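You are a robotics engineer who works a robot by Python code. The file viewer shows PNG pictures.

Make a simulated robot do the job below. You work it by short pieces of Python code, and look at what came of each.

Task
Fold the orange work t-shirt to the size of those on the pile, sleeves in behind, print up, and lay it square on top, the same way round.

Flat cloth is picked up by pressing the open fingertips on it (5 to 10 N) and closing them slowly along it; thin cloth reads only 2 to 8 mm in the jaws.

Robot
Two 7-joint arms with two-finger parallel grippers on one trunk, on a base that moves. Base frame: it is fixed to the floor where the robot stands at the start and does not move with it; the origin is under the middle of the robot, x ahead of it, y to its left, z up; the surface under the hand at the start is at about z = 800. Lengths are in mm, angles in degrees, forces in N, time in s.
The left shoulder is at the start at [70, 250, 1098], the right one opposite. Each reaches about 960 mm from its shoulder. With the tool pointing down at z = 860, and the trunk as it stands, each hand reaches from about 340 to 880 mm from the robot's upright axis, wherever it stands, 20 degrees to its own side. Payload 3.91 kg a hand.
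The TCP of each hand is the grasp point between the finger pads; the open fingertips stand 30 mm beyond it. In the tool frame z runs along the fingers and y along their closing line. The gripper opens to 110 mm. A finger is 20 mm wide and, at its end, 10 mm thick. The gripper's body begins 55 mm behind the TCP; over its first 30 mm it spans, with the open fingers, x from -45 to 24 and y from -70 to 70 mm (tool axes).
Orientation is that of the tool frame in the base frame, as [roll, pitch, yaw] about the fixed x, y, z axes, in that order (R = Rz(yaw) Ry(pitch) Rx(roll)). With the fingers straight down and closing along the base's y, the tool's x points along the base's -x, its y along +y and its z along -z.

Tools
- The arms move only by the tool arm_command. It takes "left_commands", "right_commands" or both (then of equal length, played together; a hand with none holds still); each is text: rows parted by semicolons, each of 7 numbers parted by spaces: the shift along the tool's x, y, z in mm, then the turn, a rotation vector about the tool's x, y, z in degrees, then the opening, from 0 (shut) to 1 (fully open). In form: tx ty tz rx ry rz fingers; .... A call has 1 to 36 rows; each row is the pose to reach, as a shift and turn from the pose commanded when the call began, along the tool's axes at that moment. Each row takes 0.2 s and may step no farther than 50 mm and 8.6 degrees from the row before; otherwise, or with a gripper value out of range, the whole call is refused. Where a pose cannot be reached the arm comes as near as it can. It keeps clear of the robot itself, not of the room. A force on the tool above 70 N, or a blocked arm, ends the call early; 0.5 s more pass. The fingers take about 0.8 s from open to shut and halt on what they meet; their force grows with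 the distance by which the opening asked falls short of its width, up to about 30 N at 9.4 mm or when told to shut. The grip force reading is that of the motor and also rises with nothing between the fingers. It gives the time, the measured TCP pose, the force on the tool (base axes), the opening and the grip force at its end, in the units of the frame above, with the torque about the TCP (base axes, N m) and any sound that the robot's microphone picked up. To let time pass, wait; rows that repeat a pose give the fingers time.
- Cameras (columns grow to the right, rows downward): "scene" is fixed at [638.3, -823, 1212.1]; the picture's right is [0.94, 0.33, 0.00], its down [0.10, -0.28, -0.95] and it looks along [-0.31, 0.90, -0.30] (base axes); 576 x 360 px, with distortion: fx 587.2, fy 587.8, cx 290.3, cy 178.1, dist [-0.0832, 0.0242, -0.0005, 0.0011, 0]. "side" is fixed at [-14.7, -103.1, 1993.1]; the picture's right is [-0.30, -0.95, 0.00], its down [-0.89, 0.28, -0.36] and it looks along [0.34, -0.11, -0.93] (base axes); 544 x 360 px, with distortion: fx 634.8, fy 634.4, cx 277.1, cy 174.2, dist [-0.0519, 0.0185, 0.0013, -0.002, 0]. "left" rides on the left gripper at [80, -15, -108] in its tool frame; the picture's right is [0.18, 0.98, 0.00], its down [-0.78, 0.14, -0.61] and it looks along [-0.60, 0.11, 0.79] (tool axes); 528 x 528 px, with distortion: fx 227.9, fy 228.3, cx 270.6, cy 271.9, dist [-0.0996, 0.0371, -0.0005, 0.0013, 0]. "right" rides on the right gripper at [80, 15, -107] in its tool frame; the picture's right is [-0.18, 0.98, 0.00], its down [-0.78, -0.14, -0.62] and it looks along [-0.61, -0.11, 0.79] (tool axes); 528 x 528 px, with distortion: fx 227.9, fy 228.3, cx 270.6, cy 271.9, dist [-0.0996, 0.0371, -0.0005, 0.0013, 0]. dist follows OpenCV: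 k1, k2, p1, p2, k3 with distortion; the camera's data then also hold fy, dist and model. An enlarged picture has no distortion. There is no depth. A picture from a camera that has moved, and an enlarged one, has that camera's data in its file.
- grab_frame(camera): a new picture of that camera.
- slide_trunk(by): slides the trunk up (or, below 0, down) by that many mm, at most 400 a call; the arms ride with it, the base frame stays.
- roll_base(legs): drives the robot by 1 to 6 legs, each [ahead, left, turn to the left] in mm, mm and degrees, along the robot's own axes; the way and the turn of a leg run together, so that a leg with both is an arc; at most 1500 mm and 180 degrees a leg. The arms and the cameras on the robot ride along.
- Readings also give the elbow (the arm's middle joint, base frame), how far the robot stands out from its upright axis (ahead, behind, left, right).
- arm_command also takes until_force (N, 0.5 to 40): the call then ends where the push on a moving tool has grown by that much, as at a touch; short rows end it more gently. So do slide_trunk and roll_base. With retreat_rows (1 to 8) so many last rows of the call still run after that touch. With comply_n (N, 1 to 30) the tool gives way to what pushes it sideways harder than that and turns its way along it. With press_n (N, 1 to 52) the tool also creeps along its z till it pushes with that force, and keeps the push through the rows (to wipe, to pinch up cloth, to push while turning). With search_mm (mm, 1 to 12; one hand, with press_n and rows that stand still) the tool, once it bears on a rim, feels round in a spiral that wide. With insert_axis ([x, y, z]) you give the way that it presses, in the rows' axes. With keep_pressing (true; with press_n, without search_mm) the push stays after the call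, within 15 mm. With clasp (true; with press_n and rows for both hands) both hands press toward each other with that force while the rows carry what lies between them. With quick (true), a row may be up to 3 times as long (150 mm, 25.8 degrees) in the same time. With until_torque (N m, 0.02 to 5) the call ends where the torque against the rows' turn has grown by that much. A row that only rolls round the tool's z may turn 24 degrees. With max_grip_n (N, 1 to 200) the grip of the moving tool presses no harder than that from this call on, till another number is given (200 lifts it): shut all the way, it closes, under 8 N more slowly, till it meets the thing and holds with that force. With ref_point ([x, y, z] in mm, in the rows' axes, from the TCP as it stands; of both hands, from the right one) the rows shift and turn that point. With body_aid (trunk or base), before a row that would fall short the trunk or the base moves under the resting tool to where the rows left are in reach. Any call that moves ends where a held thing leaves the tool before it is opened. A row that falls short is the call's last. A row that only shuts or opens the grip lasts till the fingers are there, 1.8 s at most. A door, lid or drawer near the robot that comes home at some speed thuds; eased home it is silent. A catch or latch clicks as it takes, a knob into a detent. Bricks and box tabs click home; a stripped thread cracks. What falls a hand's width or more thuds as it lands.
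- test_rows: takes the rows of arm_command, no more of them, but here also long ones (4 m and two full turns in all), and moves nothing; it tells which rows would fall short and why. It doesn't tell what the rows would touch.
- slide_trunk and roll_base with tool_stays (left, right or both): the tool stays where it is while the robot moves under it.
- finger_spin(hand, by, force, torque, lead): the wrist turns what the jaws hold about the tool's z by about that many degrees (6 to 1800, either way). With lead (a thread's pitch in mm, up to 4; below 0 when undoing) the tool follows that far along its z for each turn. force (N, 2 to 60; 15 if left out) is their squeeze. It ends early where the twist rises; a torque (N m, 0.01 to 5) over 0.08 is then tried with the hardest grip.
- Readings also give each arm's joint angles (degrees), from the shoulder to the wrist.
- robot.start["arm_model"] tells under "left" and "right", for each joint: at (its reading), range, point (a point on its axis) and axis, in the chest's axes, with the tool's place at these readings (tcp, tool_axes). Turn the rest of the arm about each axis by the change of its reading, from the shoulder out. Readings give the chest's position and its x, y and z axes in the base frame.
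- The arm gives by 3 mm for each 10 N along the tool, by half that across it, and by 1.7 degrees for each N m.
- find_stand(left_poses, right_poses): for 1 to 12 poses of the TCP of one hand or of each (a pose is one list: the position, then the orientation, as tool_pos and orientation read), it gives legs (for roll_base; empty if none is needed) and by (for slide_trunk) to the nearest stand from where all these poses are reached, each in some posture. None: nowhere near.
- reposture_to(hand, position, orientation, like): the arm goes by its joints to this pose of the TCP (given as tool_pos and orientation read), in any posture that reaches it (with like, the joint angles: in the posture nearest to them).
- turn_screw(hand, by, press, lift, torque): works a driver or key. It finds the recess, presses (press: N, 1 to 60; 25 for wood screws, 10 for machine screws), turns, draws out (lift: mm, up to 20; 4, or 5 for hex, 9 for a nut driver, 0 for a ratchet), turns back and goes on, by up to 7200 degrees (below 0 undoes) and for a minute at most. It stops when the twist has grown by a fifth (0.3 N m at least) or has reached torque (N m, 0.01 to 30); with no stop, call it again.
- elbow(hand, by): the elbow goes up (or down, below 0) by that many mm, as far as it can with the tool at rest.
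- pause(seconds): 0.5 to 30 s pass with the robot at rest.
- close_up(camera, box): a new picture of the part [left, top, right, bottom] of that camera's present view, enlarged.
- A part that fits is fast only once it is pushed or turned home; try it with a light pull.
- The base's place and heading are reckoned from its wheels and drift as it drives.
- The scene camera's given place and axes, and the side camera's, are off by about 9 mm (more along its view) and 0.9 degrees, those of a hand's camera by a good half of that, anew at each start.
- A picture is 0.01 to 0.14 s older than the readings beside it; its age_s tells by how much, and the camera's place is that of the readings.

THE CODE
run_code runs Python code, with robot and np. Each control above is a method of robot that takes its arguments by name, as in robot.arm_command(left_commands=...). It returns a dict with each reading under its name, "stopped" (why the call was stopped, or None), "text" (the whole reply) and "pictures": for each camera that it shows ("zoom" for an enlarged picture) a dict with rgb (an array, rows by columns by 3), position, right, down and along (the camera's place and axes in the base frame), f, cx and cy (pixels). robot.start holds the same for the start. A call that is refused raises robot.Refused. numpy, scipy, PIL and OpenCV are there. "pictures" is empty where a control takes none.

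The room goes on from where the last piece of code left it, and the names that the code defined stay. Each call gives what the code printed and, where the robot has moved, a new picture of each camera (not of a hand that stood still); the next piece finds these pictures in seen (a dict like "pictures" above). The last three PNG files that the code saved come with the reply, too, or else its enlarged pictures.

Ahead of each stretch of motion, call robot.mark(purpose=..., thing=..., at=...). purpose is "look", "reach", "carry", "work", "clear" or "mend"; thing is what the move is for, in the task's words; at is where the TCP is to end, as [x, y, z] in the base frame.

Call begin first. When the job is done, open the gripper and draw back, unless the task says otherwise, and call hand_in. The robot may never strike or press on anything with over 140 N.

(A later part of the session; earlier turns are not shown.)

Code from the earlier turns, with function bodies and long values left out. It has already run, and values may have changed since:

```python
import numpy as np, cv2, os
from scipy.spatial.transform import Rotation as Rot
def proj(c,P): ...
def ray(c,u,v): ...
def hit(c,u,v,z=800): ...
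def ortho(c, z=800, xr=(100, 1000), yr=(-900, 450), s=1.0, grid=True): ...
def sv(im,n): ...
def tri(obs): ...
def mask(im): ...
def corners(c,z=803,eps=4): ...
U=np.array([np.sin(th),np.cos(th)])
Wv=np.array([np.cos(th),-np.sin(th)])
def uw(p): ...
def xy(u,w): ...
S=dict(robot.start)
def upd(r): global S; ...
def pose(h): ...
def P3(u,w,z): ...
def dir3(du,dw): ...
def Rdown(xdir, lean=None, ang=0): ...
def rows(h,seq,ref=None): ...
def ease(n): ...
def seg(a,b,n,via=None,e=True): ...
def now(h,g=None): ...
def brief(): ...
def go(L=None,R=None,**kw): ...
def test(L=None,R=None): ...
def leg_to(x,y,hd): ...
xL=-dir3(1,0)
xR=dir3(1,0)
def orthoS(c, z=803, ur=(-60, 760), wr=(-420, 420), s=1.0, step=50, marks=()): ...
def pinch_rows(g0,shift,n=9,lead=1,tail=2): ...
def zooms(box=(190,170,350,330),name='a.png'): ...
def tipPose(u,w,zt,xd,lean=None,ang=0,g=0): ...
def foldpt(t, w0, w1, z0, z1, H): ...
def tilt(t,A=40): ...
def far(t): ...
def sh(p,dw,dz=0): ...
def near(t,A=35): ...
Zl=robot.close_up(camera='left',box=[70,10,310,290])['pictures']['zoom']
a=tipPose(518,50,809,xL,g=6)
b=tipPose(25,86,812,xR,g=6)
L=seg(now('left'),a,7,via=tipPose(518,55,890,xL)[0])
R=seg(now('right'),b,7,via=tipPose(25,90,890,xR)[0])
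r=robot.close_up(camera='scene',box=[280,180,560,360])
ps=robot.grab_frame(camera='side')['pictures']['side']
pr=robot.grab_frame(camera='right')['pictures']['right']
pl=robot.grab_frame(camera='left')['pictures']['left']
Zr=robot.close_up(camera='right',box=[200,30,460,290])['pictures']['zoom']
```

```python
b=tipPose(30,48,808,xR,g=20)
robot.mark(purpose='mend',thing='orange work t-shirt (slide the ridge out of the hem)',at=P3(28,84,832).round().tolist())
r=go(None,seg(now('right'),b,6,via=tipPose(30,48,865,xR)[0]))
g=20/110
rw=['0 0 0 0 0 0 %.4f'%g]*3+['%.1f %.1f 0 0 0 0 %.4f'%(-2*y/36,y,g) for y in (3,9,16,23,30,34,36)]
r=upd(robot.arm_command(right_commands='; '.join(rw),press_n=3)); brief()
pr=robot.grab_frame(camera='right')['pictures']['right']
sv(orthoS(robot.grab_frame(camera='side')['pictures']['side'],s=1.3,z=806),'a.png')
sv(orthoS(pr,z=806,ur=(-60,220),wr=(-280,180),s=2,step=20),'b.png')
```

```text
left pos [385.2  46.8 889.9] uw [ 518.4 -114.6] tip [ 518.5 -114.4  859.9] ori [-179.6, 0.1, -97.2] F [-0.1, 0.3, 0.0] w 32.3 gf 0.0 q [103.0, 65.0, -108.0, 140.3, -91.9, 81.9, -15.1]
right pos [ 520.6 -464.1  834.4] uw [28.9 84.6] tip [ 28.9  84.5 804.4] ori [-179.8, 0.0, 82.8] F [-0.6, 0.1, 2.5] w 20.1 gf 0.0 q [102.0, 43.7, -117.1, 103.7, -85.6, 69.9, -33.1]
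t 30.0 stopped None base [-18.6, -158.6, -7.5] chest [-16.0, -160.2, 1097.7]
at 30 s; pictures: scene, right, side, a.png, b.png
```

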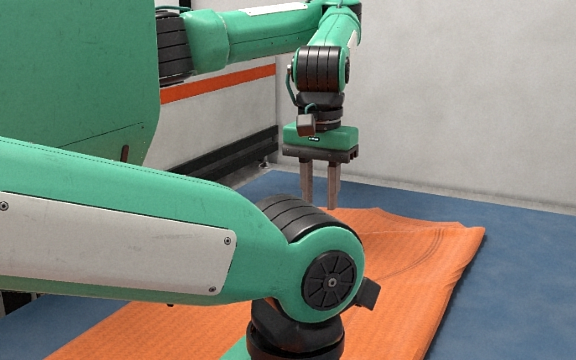

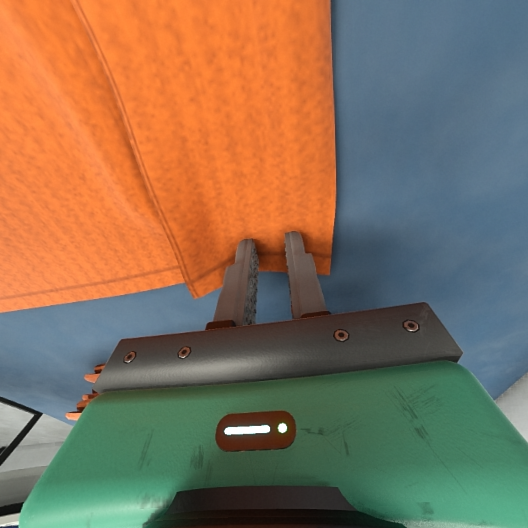

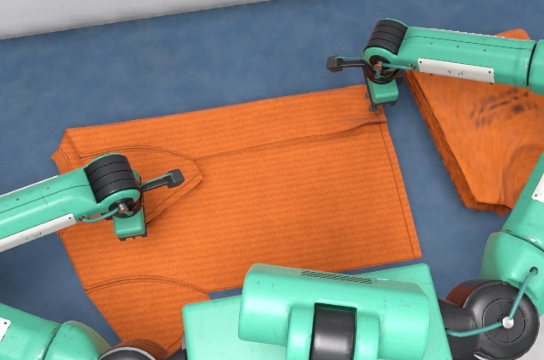

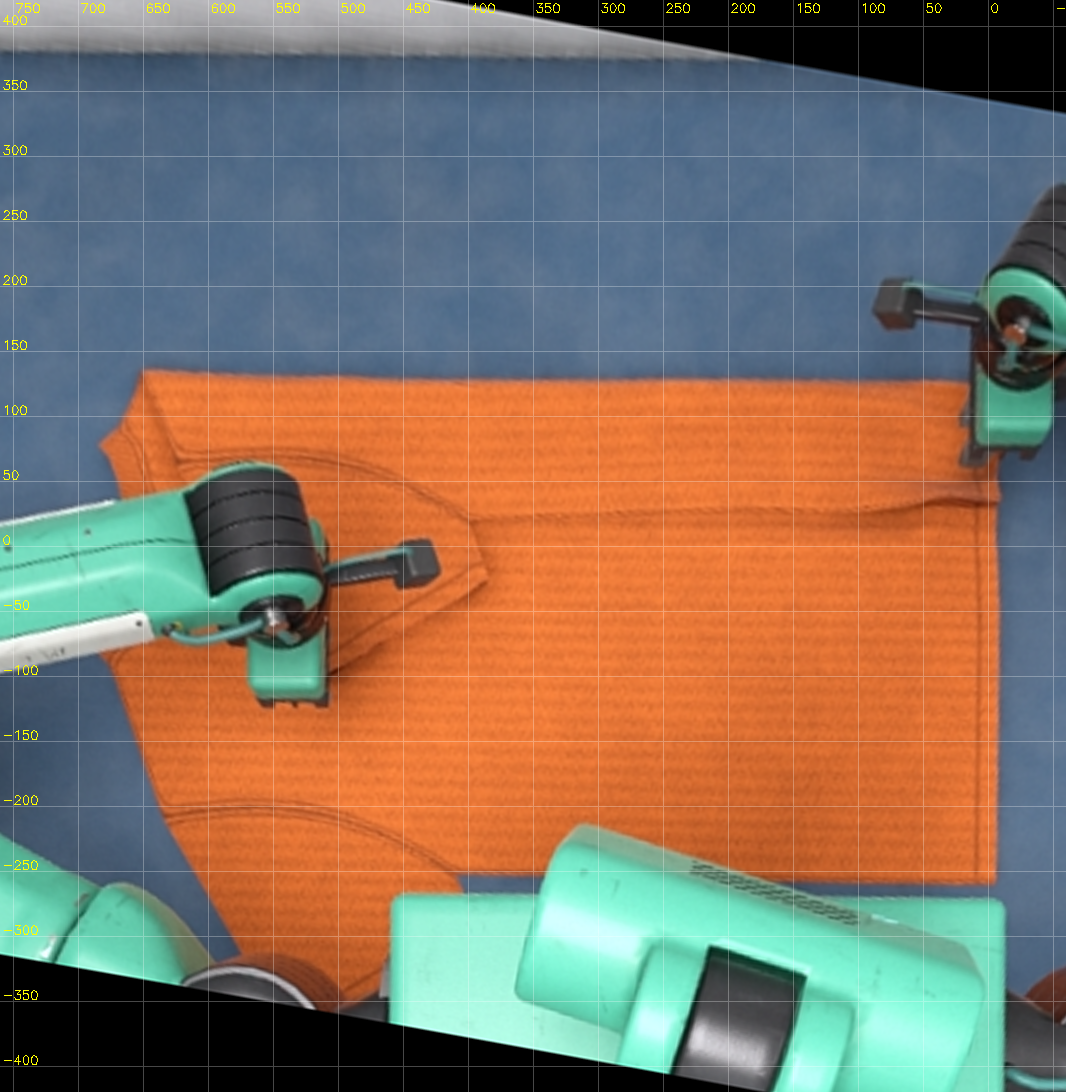

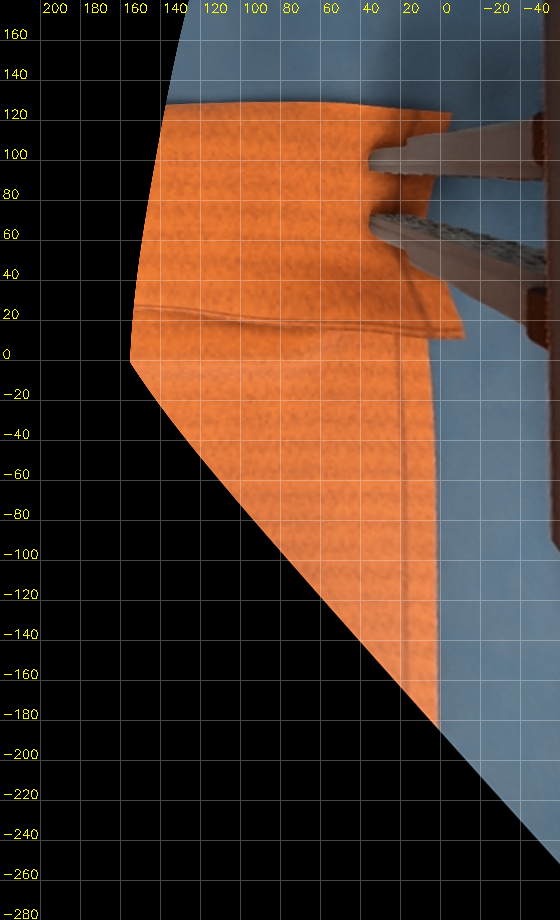

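```python
cd=np.array([-0.856,0.516]); cn=np.array([-0.516,-0.856])
xC=dir3(*cd)
def Rsleeve(t,A):
    th_=180*t; ph=(180-A)*t
    R0=Rdown(xC)
    ax=np.cross([0,0,1.],dir3(*cn))      # body leans from up toward the cuff's outward normal
    ax2=np.cross(dir3(0,-1),[0,0,1.])     # the flap turns from -w up and over to +w
    return Rot.from_rotvec(ax2*np.radians(th_))*Rot.from_rotvec(ax*np.radians(ph))*R0
def near(t,uL=500,wL0=-322,wL1=30,uR=28,wR0=-217,wR1=-80,A=30,AR=40):
    w,z=foldpt(t,wL0,wL1,801,817,152); R=Rsleeve(t,A); a=(P3(uL,w,z)-R.apply([0,0,30]),R,0)
    w,z=foldpt(t,wR0,wR1,801,815,62); b=tipPose(uR-3*min(1,4*t),w,z,xR,dir3(0,-1),tilt(t,AR))
    return a,b
for t in (0,.25,.5,.75,1):
    R_=near(t)[0][1]; z=R_.apply([0,0,1]);x=R_.apply([1,0,0]); print(t,np.r_[z[:2]@U,z[:2]@Wv,z[2]].round(2),np.r_[x[:2]@U,x[:2]@Wv,x[2]].round(2))
for back in (190,200,210,220):
    L=[sh(tipPose(495,-335,801,xC),back)]+[sh(near(t)[0],back) for t in (0,.25,.5,.75,1)]
    R=[sh(tipPose(30,-233,801,xR),back)]+[sh(near(t)[1],back) for t in (0,.25,.5,.75,1)]
    print(back,test(L,R))
```

```text
0 [ 0.  0. -1.] [-0.86  0.52  0.  ]
0.25 [ 0.31 -0.19 -0.93] [-0.86  0.37 -0.37]
0.5 [ 0.5  -0.26 -0.83] [-0.86  0.   -0.52]
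0.75 [ 0.48 -0.29 -0.83] [-0.86 -0.37 -0.37]
1 [ 0.26 -0.43 -0.87] [-0.86 -0.52 -0.  ]
190 every row is in reach
200 every row is in reach
210 every row is in reach
220 every row is in reach
at 30 s; pictures: scene, side
```

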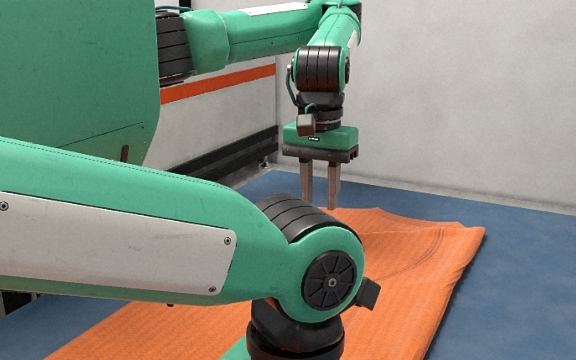

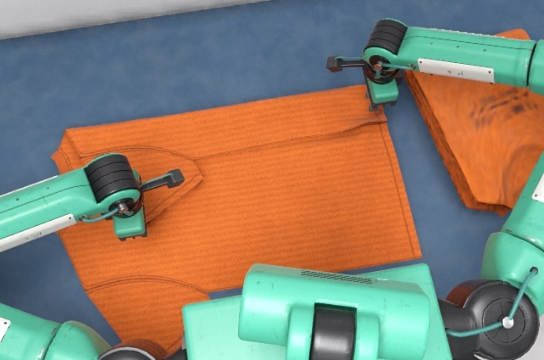

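```python
a=tipPose(504,-122,855,xC,g=32); b=tipPose(28,-25,855,xR,g=32)
robot.mark(purpose='reach',thing='orange work t-shirt (near sleeve and near hem corner)',at=P3(504,-327,885).round().tolist())
r=go(seg(now('left'),a,6),seg(now('right'),b,6,via=tipPose(29,84,875,xR)[0]))
r=upd(robot.roll_base(legs=[[-205,0,0]])); brief()
pl=robot.grab_frame(camera='left')['pictures']['left']; pr=robot.grab_frame(camera='right')['pictures']['right']
sv(np.hstack([orthoS(pl,z=801,ur=(380,660),wr=(-420,-160),s=2.5,step=20),orthoS(pr,z=801,ur=(-100,180),wr=(-340,-80),s=2.5,step=20)]),'a.png')
sv(orthoS(robot.grab_frame(camera='side')['pictures']['side'],s=1.3,z=803),'b.png')
```

```text
left pos [173.4  59.3 885.6] uw [ 503.9 -326.3] tip [ 504.  -326.3  855.6] ori [-180.0, 0.2, -66.4] F [0.0, 0.1, -0.1] w 32.3 gf 0.0 q [102.2, 62.3, -108.2, 141.1, -92.2, 81.2, 19.2]
right pos [ 207.1 -425.5  884.2] uw [  27.3 -231.2] tip [  27.3 -231.1  854.2] ori [179.8, 0.1, 82.6] F [0.3, -0.5, 0.4] w 32.0 gf 0.0 q [109.4, 52.9, -116.9, 125.0, -87.1, 74.2, -21.2]
t 33.6 stopped None base [-223.2, -130.6, -7.6] chest [-219.7, -133.6, 1097.8]
at 34 s; pictures: scene, right, left, side, a.png, b.png
```

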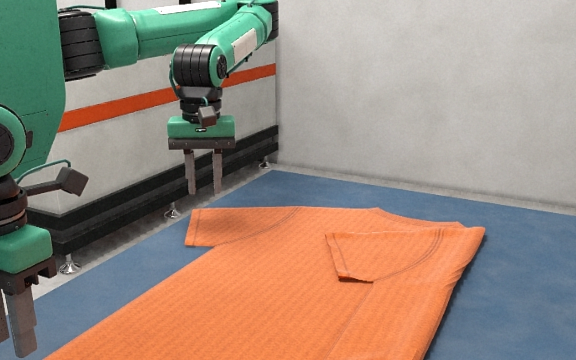

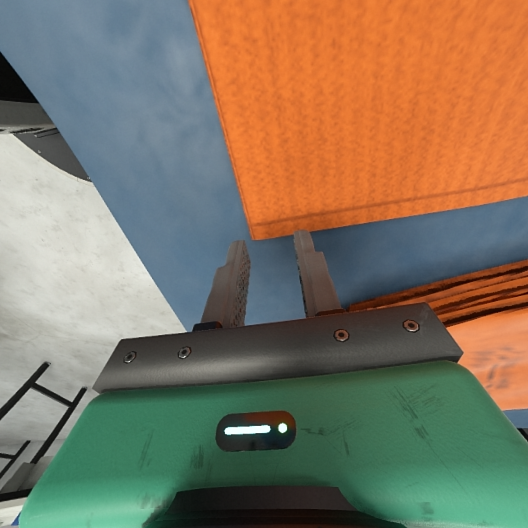

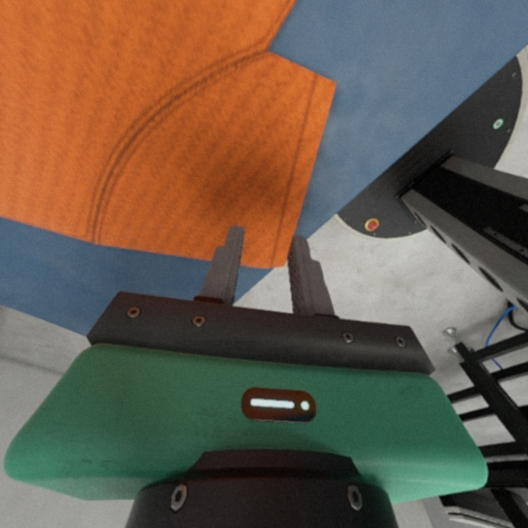

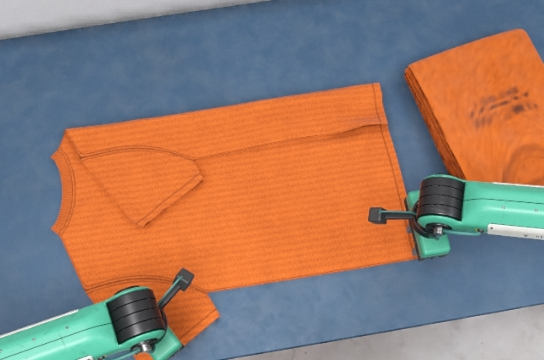

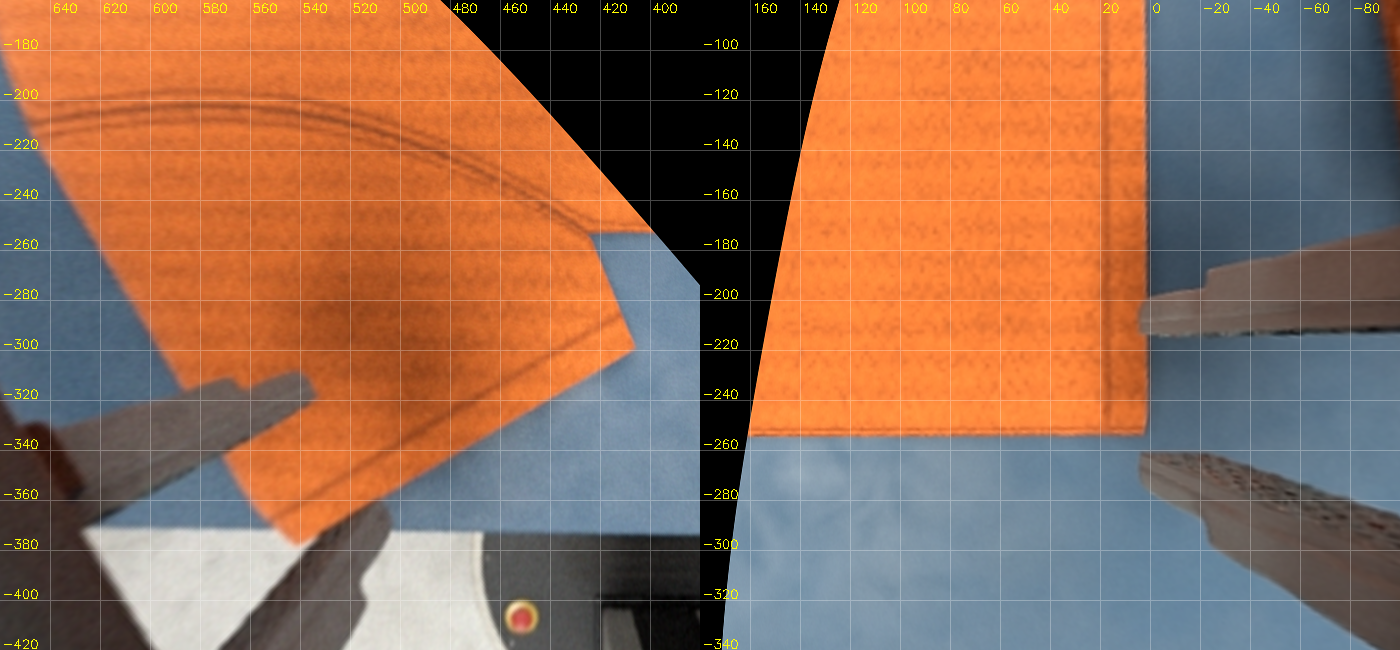

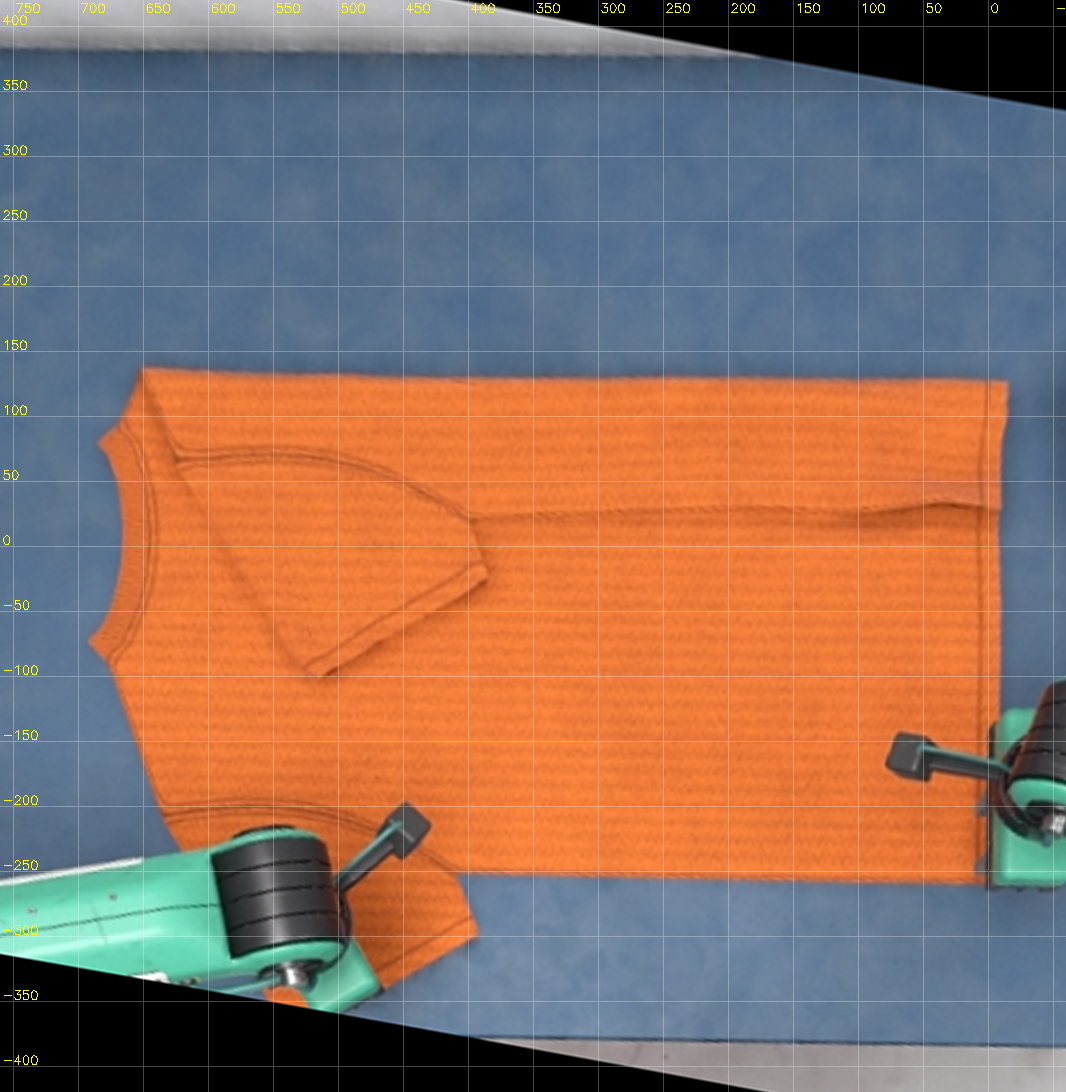

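```python
a=tipPose(511,-334,806,xC,g=32); b=tipPose(26,-231,806,xR,g=32)
robot.mark(purpose='reach',thing='orange work t-shirt (near sleeve and near hem corner)',at=P3(511,-334,830).round().tolist())
r=go(seg(now('left'),a,4),seg(now('right'),b,4))
robot.mark(purpose='work',thing='orange work t-shirt (pinch near sleeve and hem corner)',at=P3(517,-323,830).round().tolist())
st='; '.join(['0 0 0 0 0 0 %.4f'%(32/110)]*5)
r=upd(robot.arm_command(left_commands=st,right_commands=st,press_n=7)); brief()
print('left y dot inward',pose('left')[1].apply([0,1,0])@dir3(*(-cn)),'right',pose('right')[1].apply([0,1,0])@dir3(0,1))
if min(S['left_ft_force'][2],S['right_ft_force'][2])>3.5:
    r=upd(robot.arm_command(left_commands=pinch_rows(32,-12,n=7,tail=3),right_commands=pinch_rows(32,12,n=7,tail=3),press_n=7)); brief()
zooms()
```

```text
left pos [167.1  67.1 831.7] uw [ 510.9 -333.5] tip [ 510.8 -333.7  801.7] ori [179.7, 0.0, -66.4] F [-0.3, -0.6, 8.3] w 32.0 gf 0.6 q [95.0, 63.3, -111.9, 140.7, -102.1, 77.2, 19.4]
right pos [ 207.6 -426.9  832.1] uw [  26.  -230.6] tip [  26.  -230.4  802.1] ori [179.6, 0.0, 82.7] F [-0.1, 0.6, 7.6] w 32.0 gf 0.1 q [103.4, 52.2, -119.0, 123.9, -93.9, 70.1, -19.8]
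t 36.2 stopped None base [-223.1, -130.6, -7.6] chest [-219.8, -133.6, 1098.3]
left y dot inward -0.9994771445882481 right 0.9999756307053947
left pos [177.4  71.8 831.7] uw [ 516.8 -323.9] tip [ 516.7 -324.1  801.7] ori [179.6, 0.0, -66.3] F [-1.7, 0.7, 7.7] w 5.0 gf 5.7 q [95.0, 63.9, -111.5, 139.1, -101.3, 77.2, 17.3]
right pos [ 218.4 -428.   832.2] uw [  26.3 -219.7] tip [  26.3 -219.6  802.2] ori [179.8, -0.1, 82.9] F [-1.4, -0.1, 7.2] w 1.7 gf 30.7 q [103.1, 51.4, -118.5, 121.9, -92.9, 70.2, -21.5]
t 38.6 stopped None base [-223.1, -130.6, -7.6] chest [-220.0, -133.6, 1098.3]
at 39 s; pictures: scene, right, left, side, a.png
```

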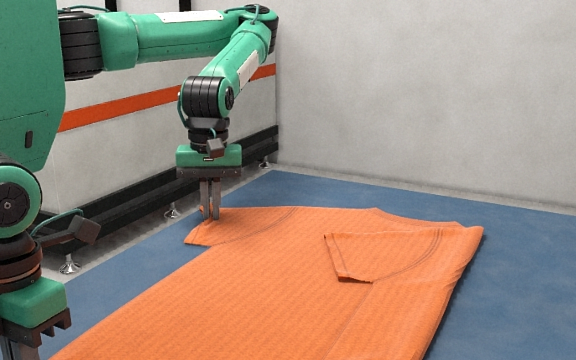

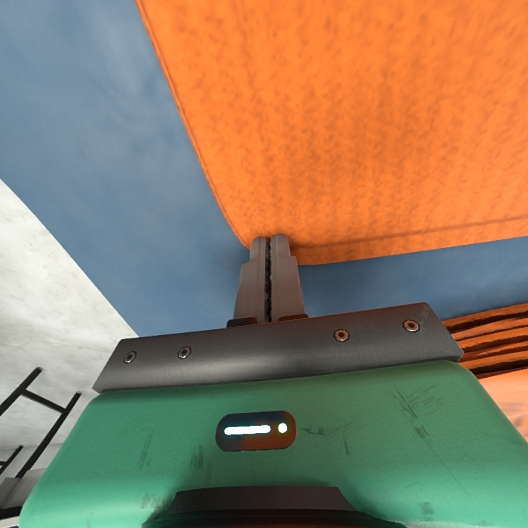

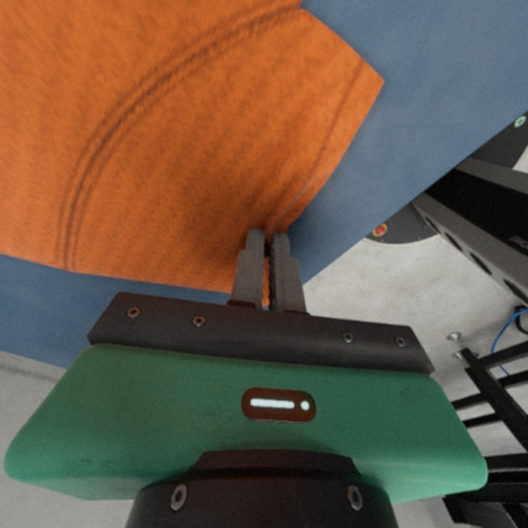

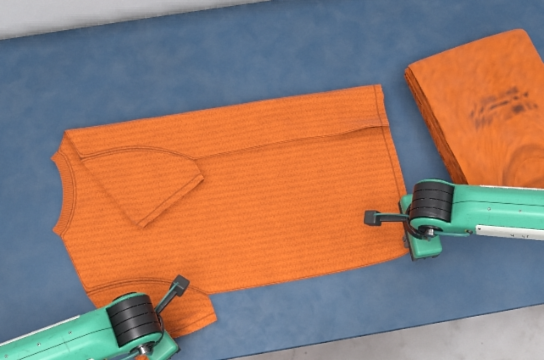

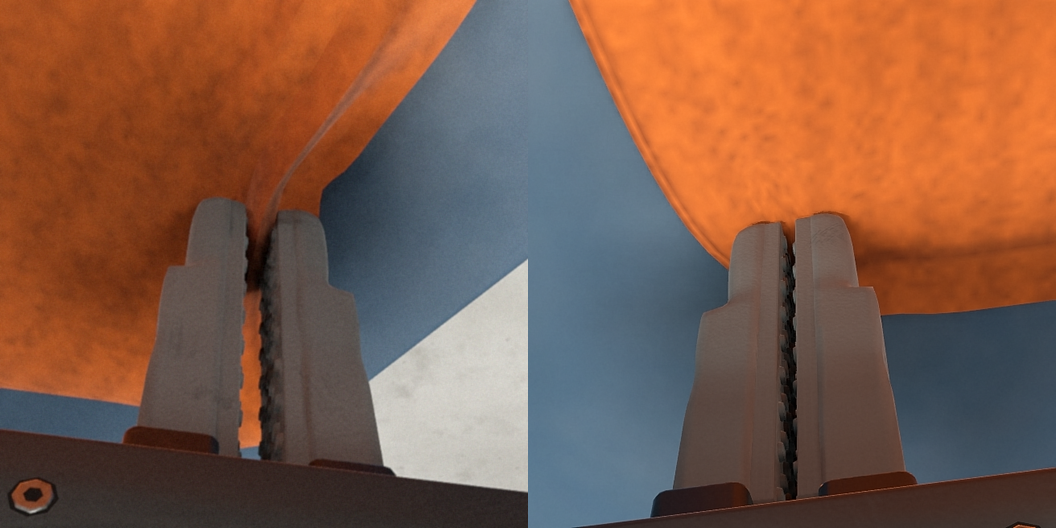

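```python
nearp=dict(uL=516.7,wL0=-324,wL1=35,uR=26,wR0=-219.6,wR1=-74)
ts=[0.015,0.05,0.09,0.13]
robot.mark(purpose='work',thing='orange work t-shirt (fold near side in)',at=near(1,**nearp)[0][0].round().tolist())
r=go([near(t,**nearp)[0] for t in ts],[near(t,**nearp)[1] for t in ts]); brief()
zooms()
```

```text
left pos [226.3  60.5 892.7] uw [ 511.8 -274. ] tip [ 517.  -277.1  863.3] ori [179.5, 11.6, -68.2] F [0.0, 0.5, -0.1] w 5.0 gf 5.5 q [103.4, 54.0, -108.2, 129.3, -85.5, 90.6, 13.0]
right pos [ 237.9 -432.7  856.2] uw [  24.1 -199.8] tip [  24.1 -199.9  826.2] ori [-179.7, 0.1, 82.6] F [0.3, 0.0, 0.2] w 1.7 gf 29.7 q [105.1, 51.1, -116.3, 119.1, -88.6, 73.0, -24.4]
t 40.5 stopped None base [-223.1, -130.6, -7.6] chest [-218.4, -134.3, 1095.7]
at 41 s; pictures: scene, right, left, side, a.png
```

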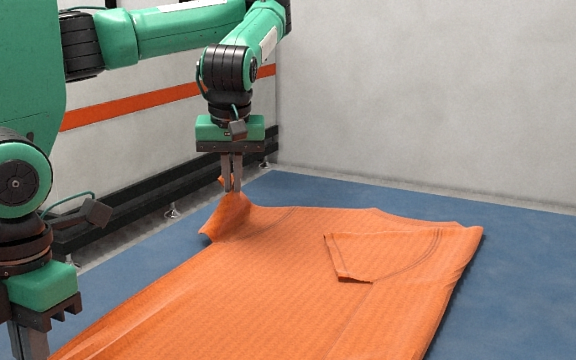

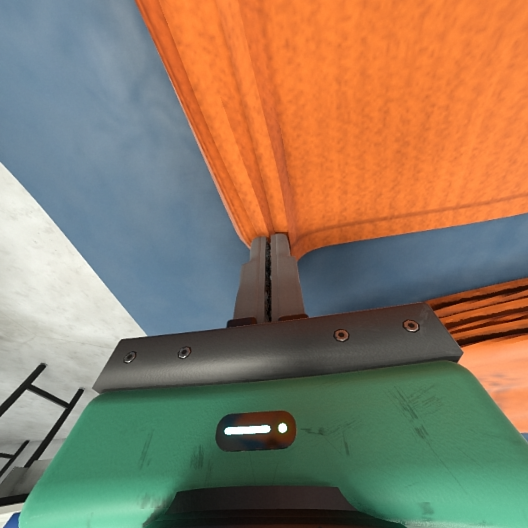

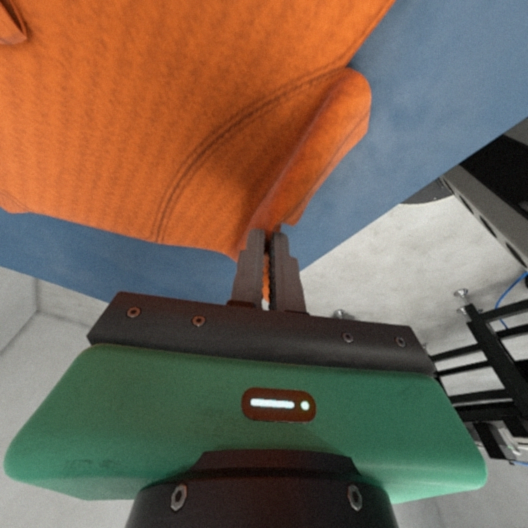

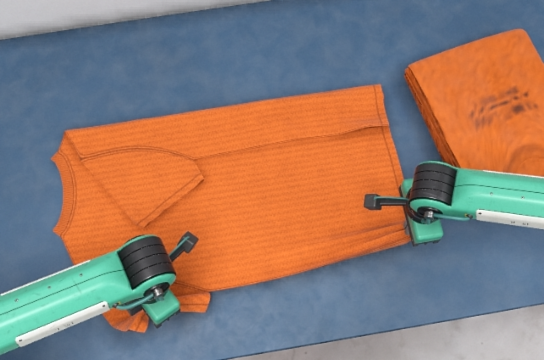

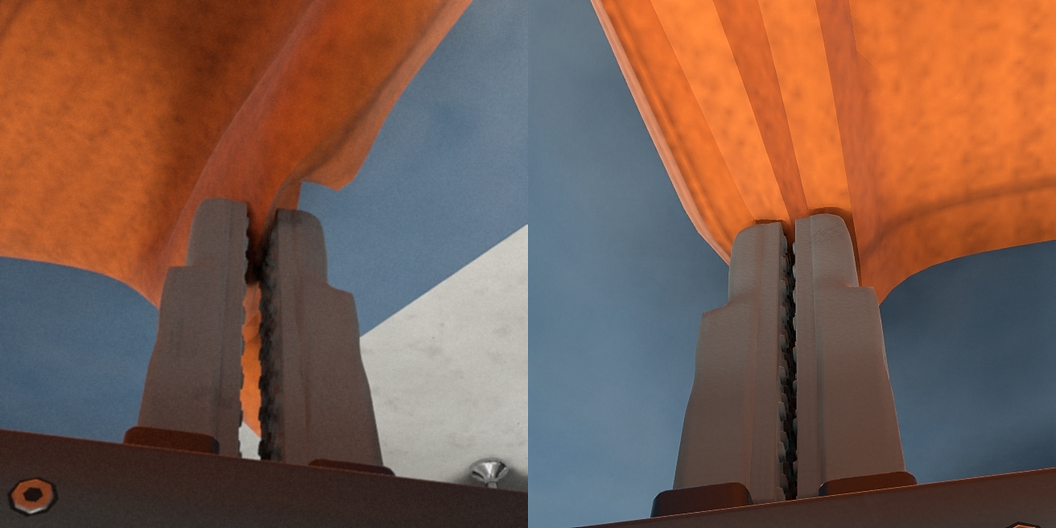

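```python
ts=[0.155,0.20,0.255,0.31,0.365,0.42,0.475,0.53,0.585,0.64,0.695,0.75,0.805,0.855,0.90,0.94,0.97,0.99,1.0]
L=[near(t,**nearp)[0] for t in ts];R=[near(t,**nearp)[1] for t in ts]
print(test(L,R))
robot.mark(purpose='work',thing='orange work t-shirt (fold near side in)',at=L[-1][0].round().tolist())
r=go(L,R); brief()
sv(orthoS(robot.grab_frame(camera='side')['pictures']['side'],s=1.3,z=806),'a.png')
zooms((120,60,420,360),'b.png')
```

```text
every row is in reach
left pos [547.2  16.7 842.5] uw [509.2  49.9] tip [516.9  37.  816.6] ori [149.8, 0.0, -128.2] F [-0.1, 0.6, 0.1] w 5.0 gf 4.9 q [89.4, 8.6, -116.1, 28.5, -73.9, 106.4, -103.5]
right pos [ 382.8 -452.9  838.2] uw [ 22.5 -53.5] tip [ 22.5 -72.7 815.2] ori [-140.1, 0.1, 82.4] F [-0.1, -0.4, 0.4] w 1.7 gf 29.4 q [91.2, 24.2, -113.1, 56.7, -56.7, 106.6, -60.1]
t 45.4 stopped None base [-223.1, -130.6, -7.6] chest [-216.3, -134.4, 1098.0]
at 46 s; pictures: scene, right, left, side, a.png, b.png
```

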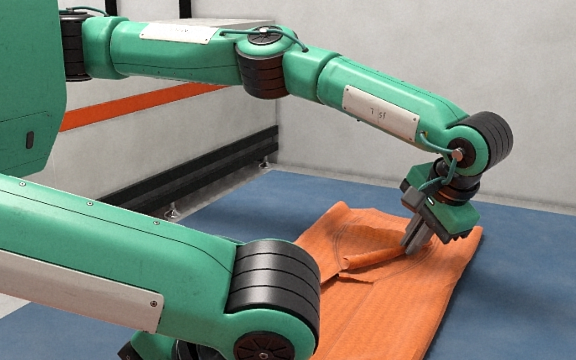

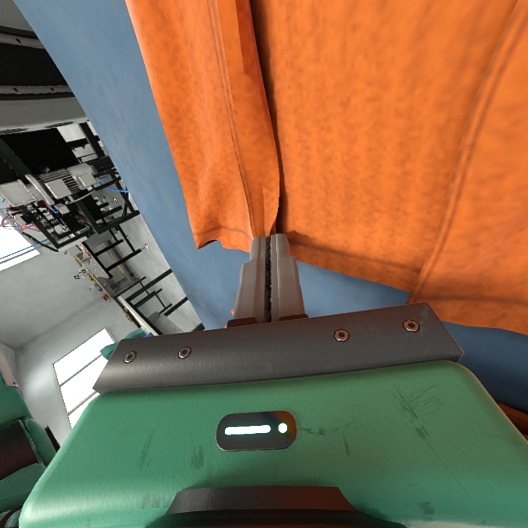

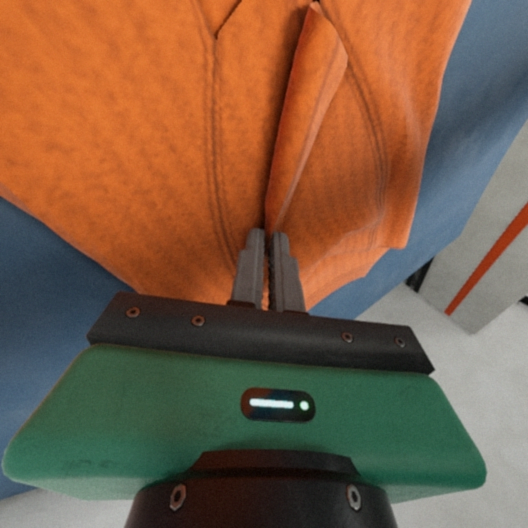

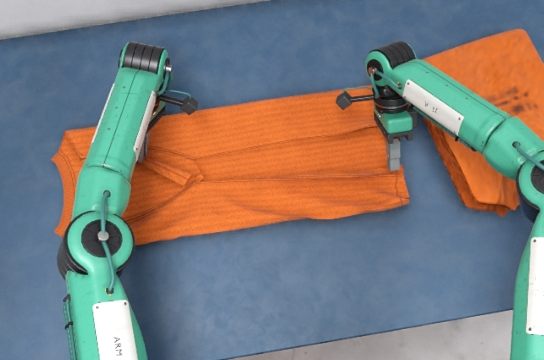

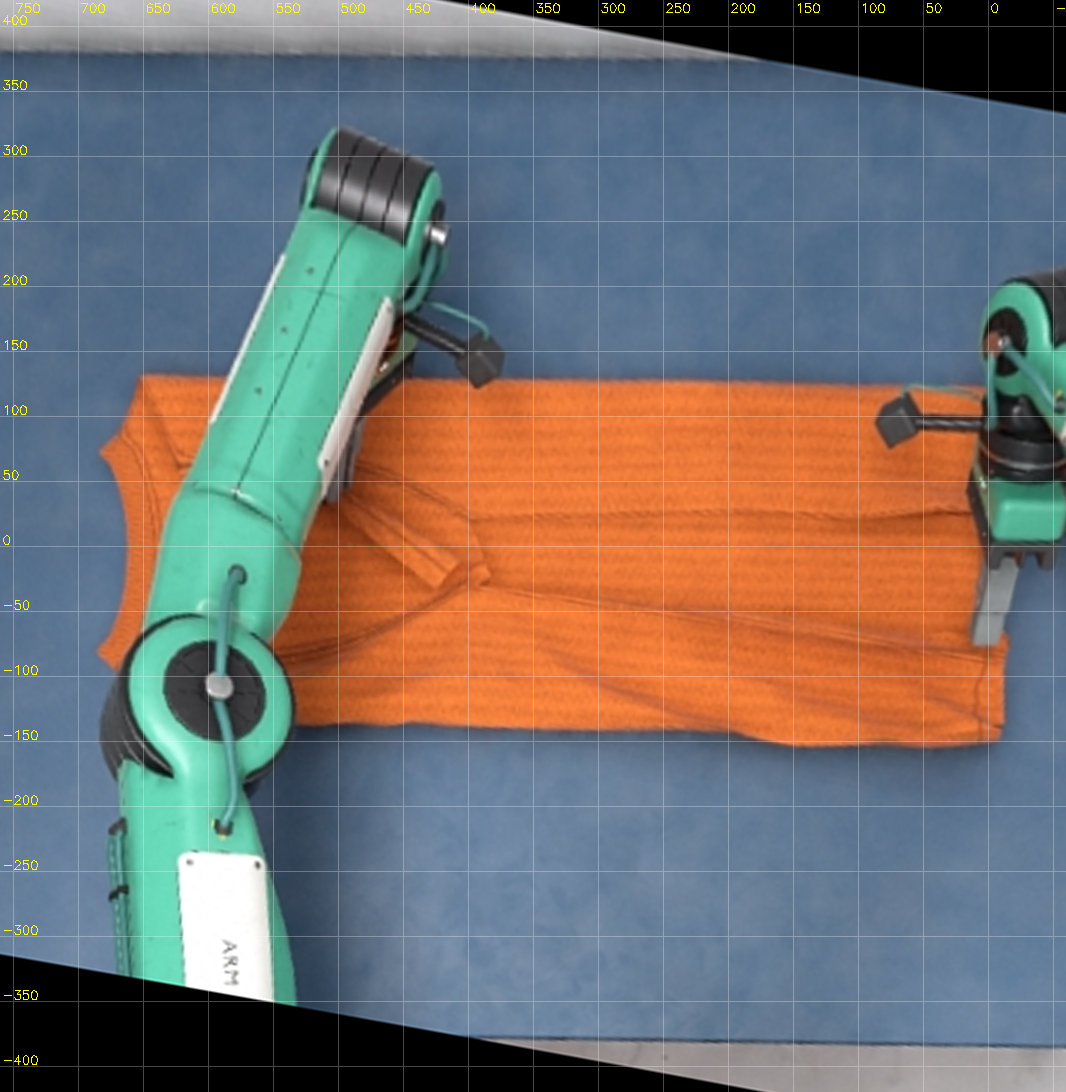

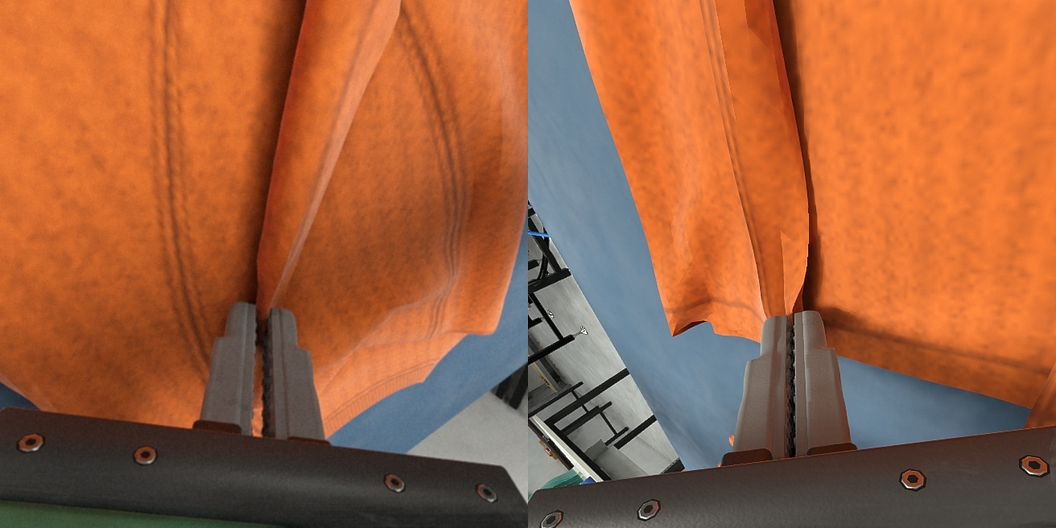

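```python
n2=np.array([-0.516,0.856]); xC2=dir3(-0.856,-0.516)
def Lp(d,z,A,g): return tipPose(516.9+d*n2[0],37+d*n2[1],z,xC2,dir3(*(-n2)),A,g)
L=[Lp(0,817,30,0),Lp(0,818,29,11),Lp(2,818,26,18),Lp(12,817,20,20),Lp(28,817,13,20),Lp(46,818,7,22),Lp(60,830,2,28),Lp(68,855,0,36),Lp(70,880,0,44)]
def Rp(w,z,A,g): return tipPose(22.5,w,z,xR,dir3(0,-1),A,g)
R=[Rp(-69,815,40,0),Rp(-68,817,39,10),Rp(-66,819,37,18),Rp(-58,819,31,20),Rp(-45,819,24,20),Rp(-30,823,17,22),Rp(-15,838,10,28),Rp(-3,860,4,36),Rp(3,880,0,44)]
print(test(L,R))
robot.mark(purpose='clear',thing='orange work t-shirt',at=L[-1][0].round().tolist())
r=go(L,R); brief()
sv(orthoS(robot.grab_frame(camera='side')['pictures']['side'],s=1.3,z=806),'a.png')
r=robot.close_up(camera='scene',box=[240,170,540,360]); sv(cv2.resize(r['pictures']['zoom']['rgb'],None,fx=2,fy=2,interpolation=cv2.INTER_CUBIC),'b.png')
```

```text
every row is in reach
left pos [588.  -17.6 911.3] uw [480.3  94.7] tip [480.4  94.8 881.3] ori [180.0, 0.1, -128.5] F [-0.3, 0.5, -0.3] w 44.2 gf 0.1 q [98.4, 20.9, -109.1, 50.9, -73.8, 82.4, -93.2]
right pos [ 438.2 -460.   909.6] uw [22.5  2.4] tip [ 22.5   2.4 879.6] ori [-180.0, -0.1, 83.0] F [0.1, -0.2, 0.6] w 43.6 gf 0.0 q [103.9, 34.1, -112.4, 78.5, -75.7, 78.0, -49.8]
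t 48.7 stopped None base [-223.1, -130.6, -7.6] chest [-216.6, -134.5, 1098.1]
at 49 s; pictures: scene, right, left, side, a.png, b.png
```

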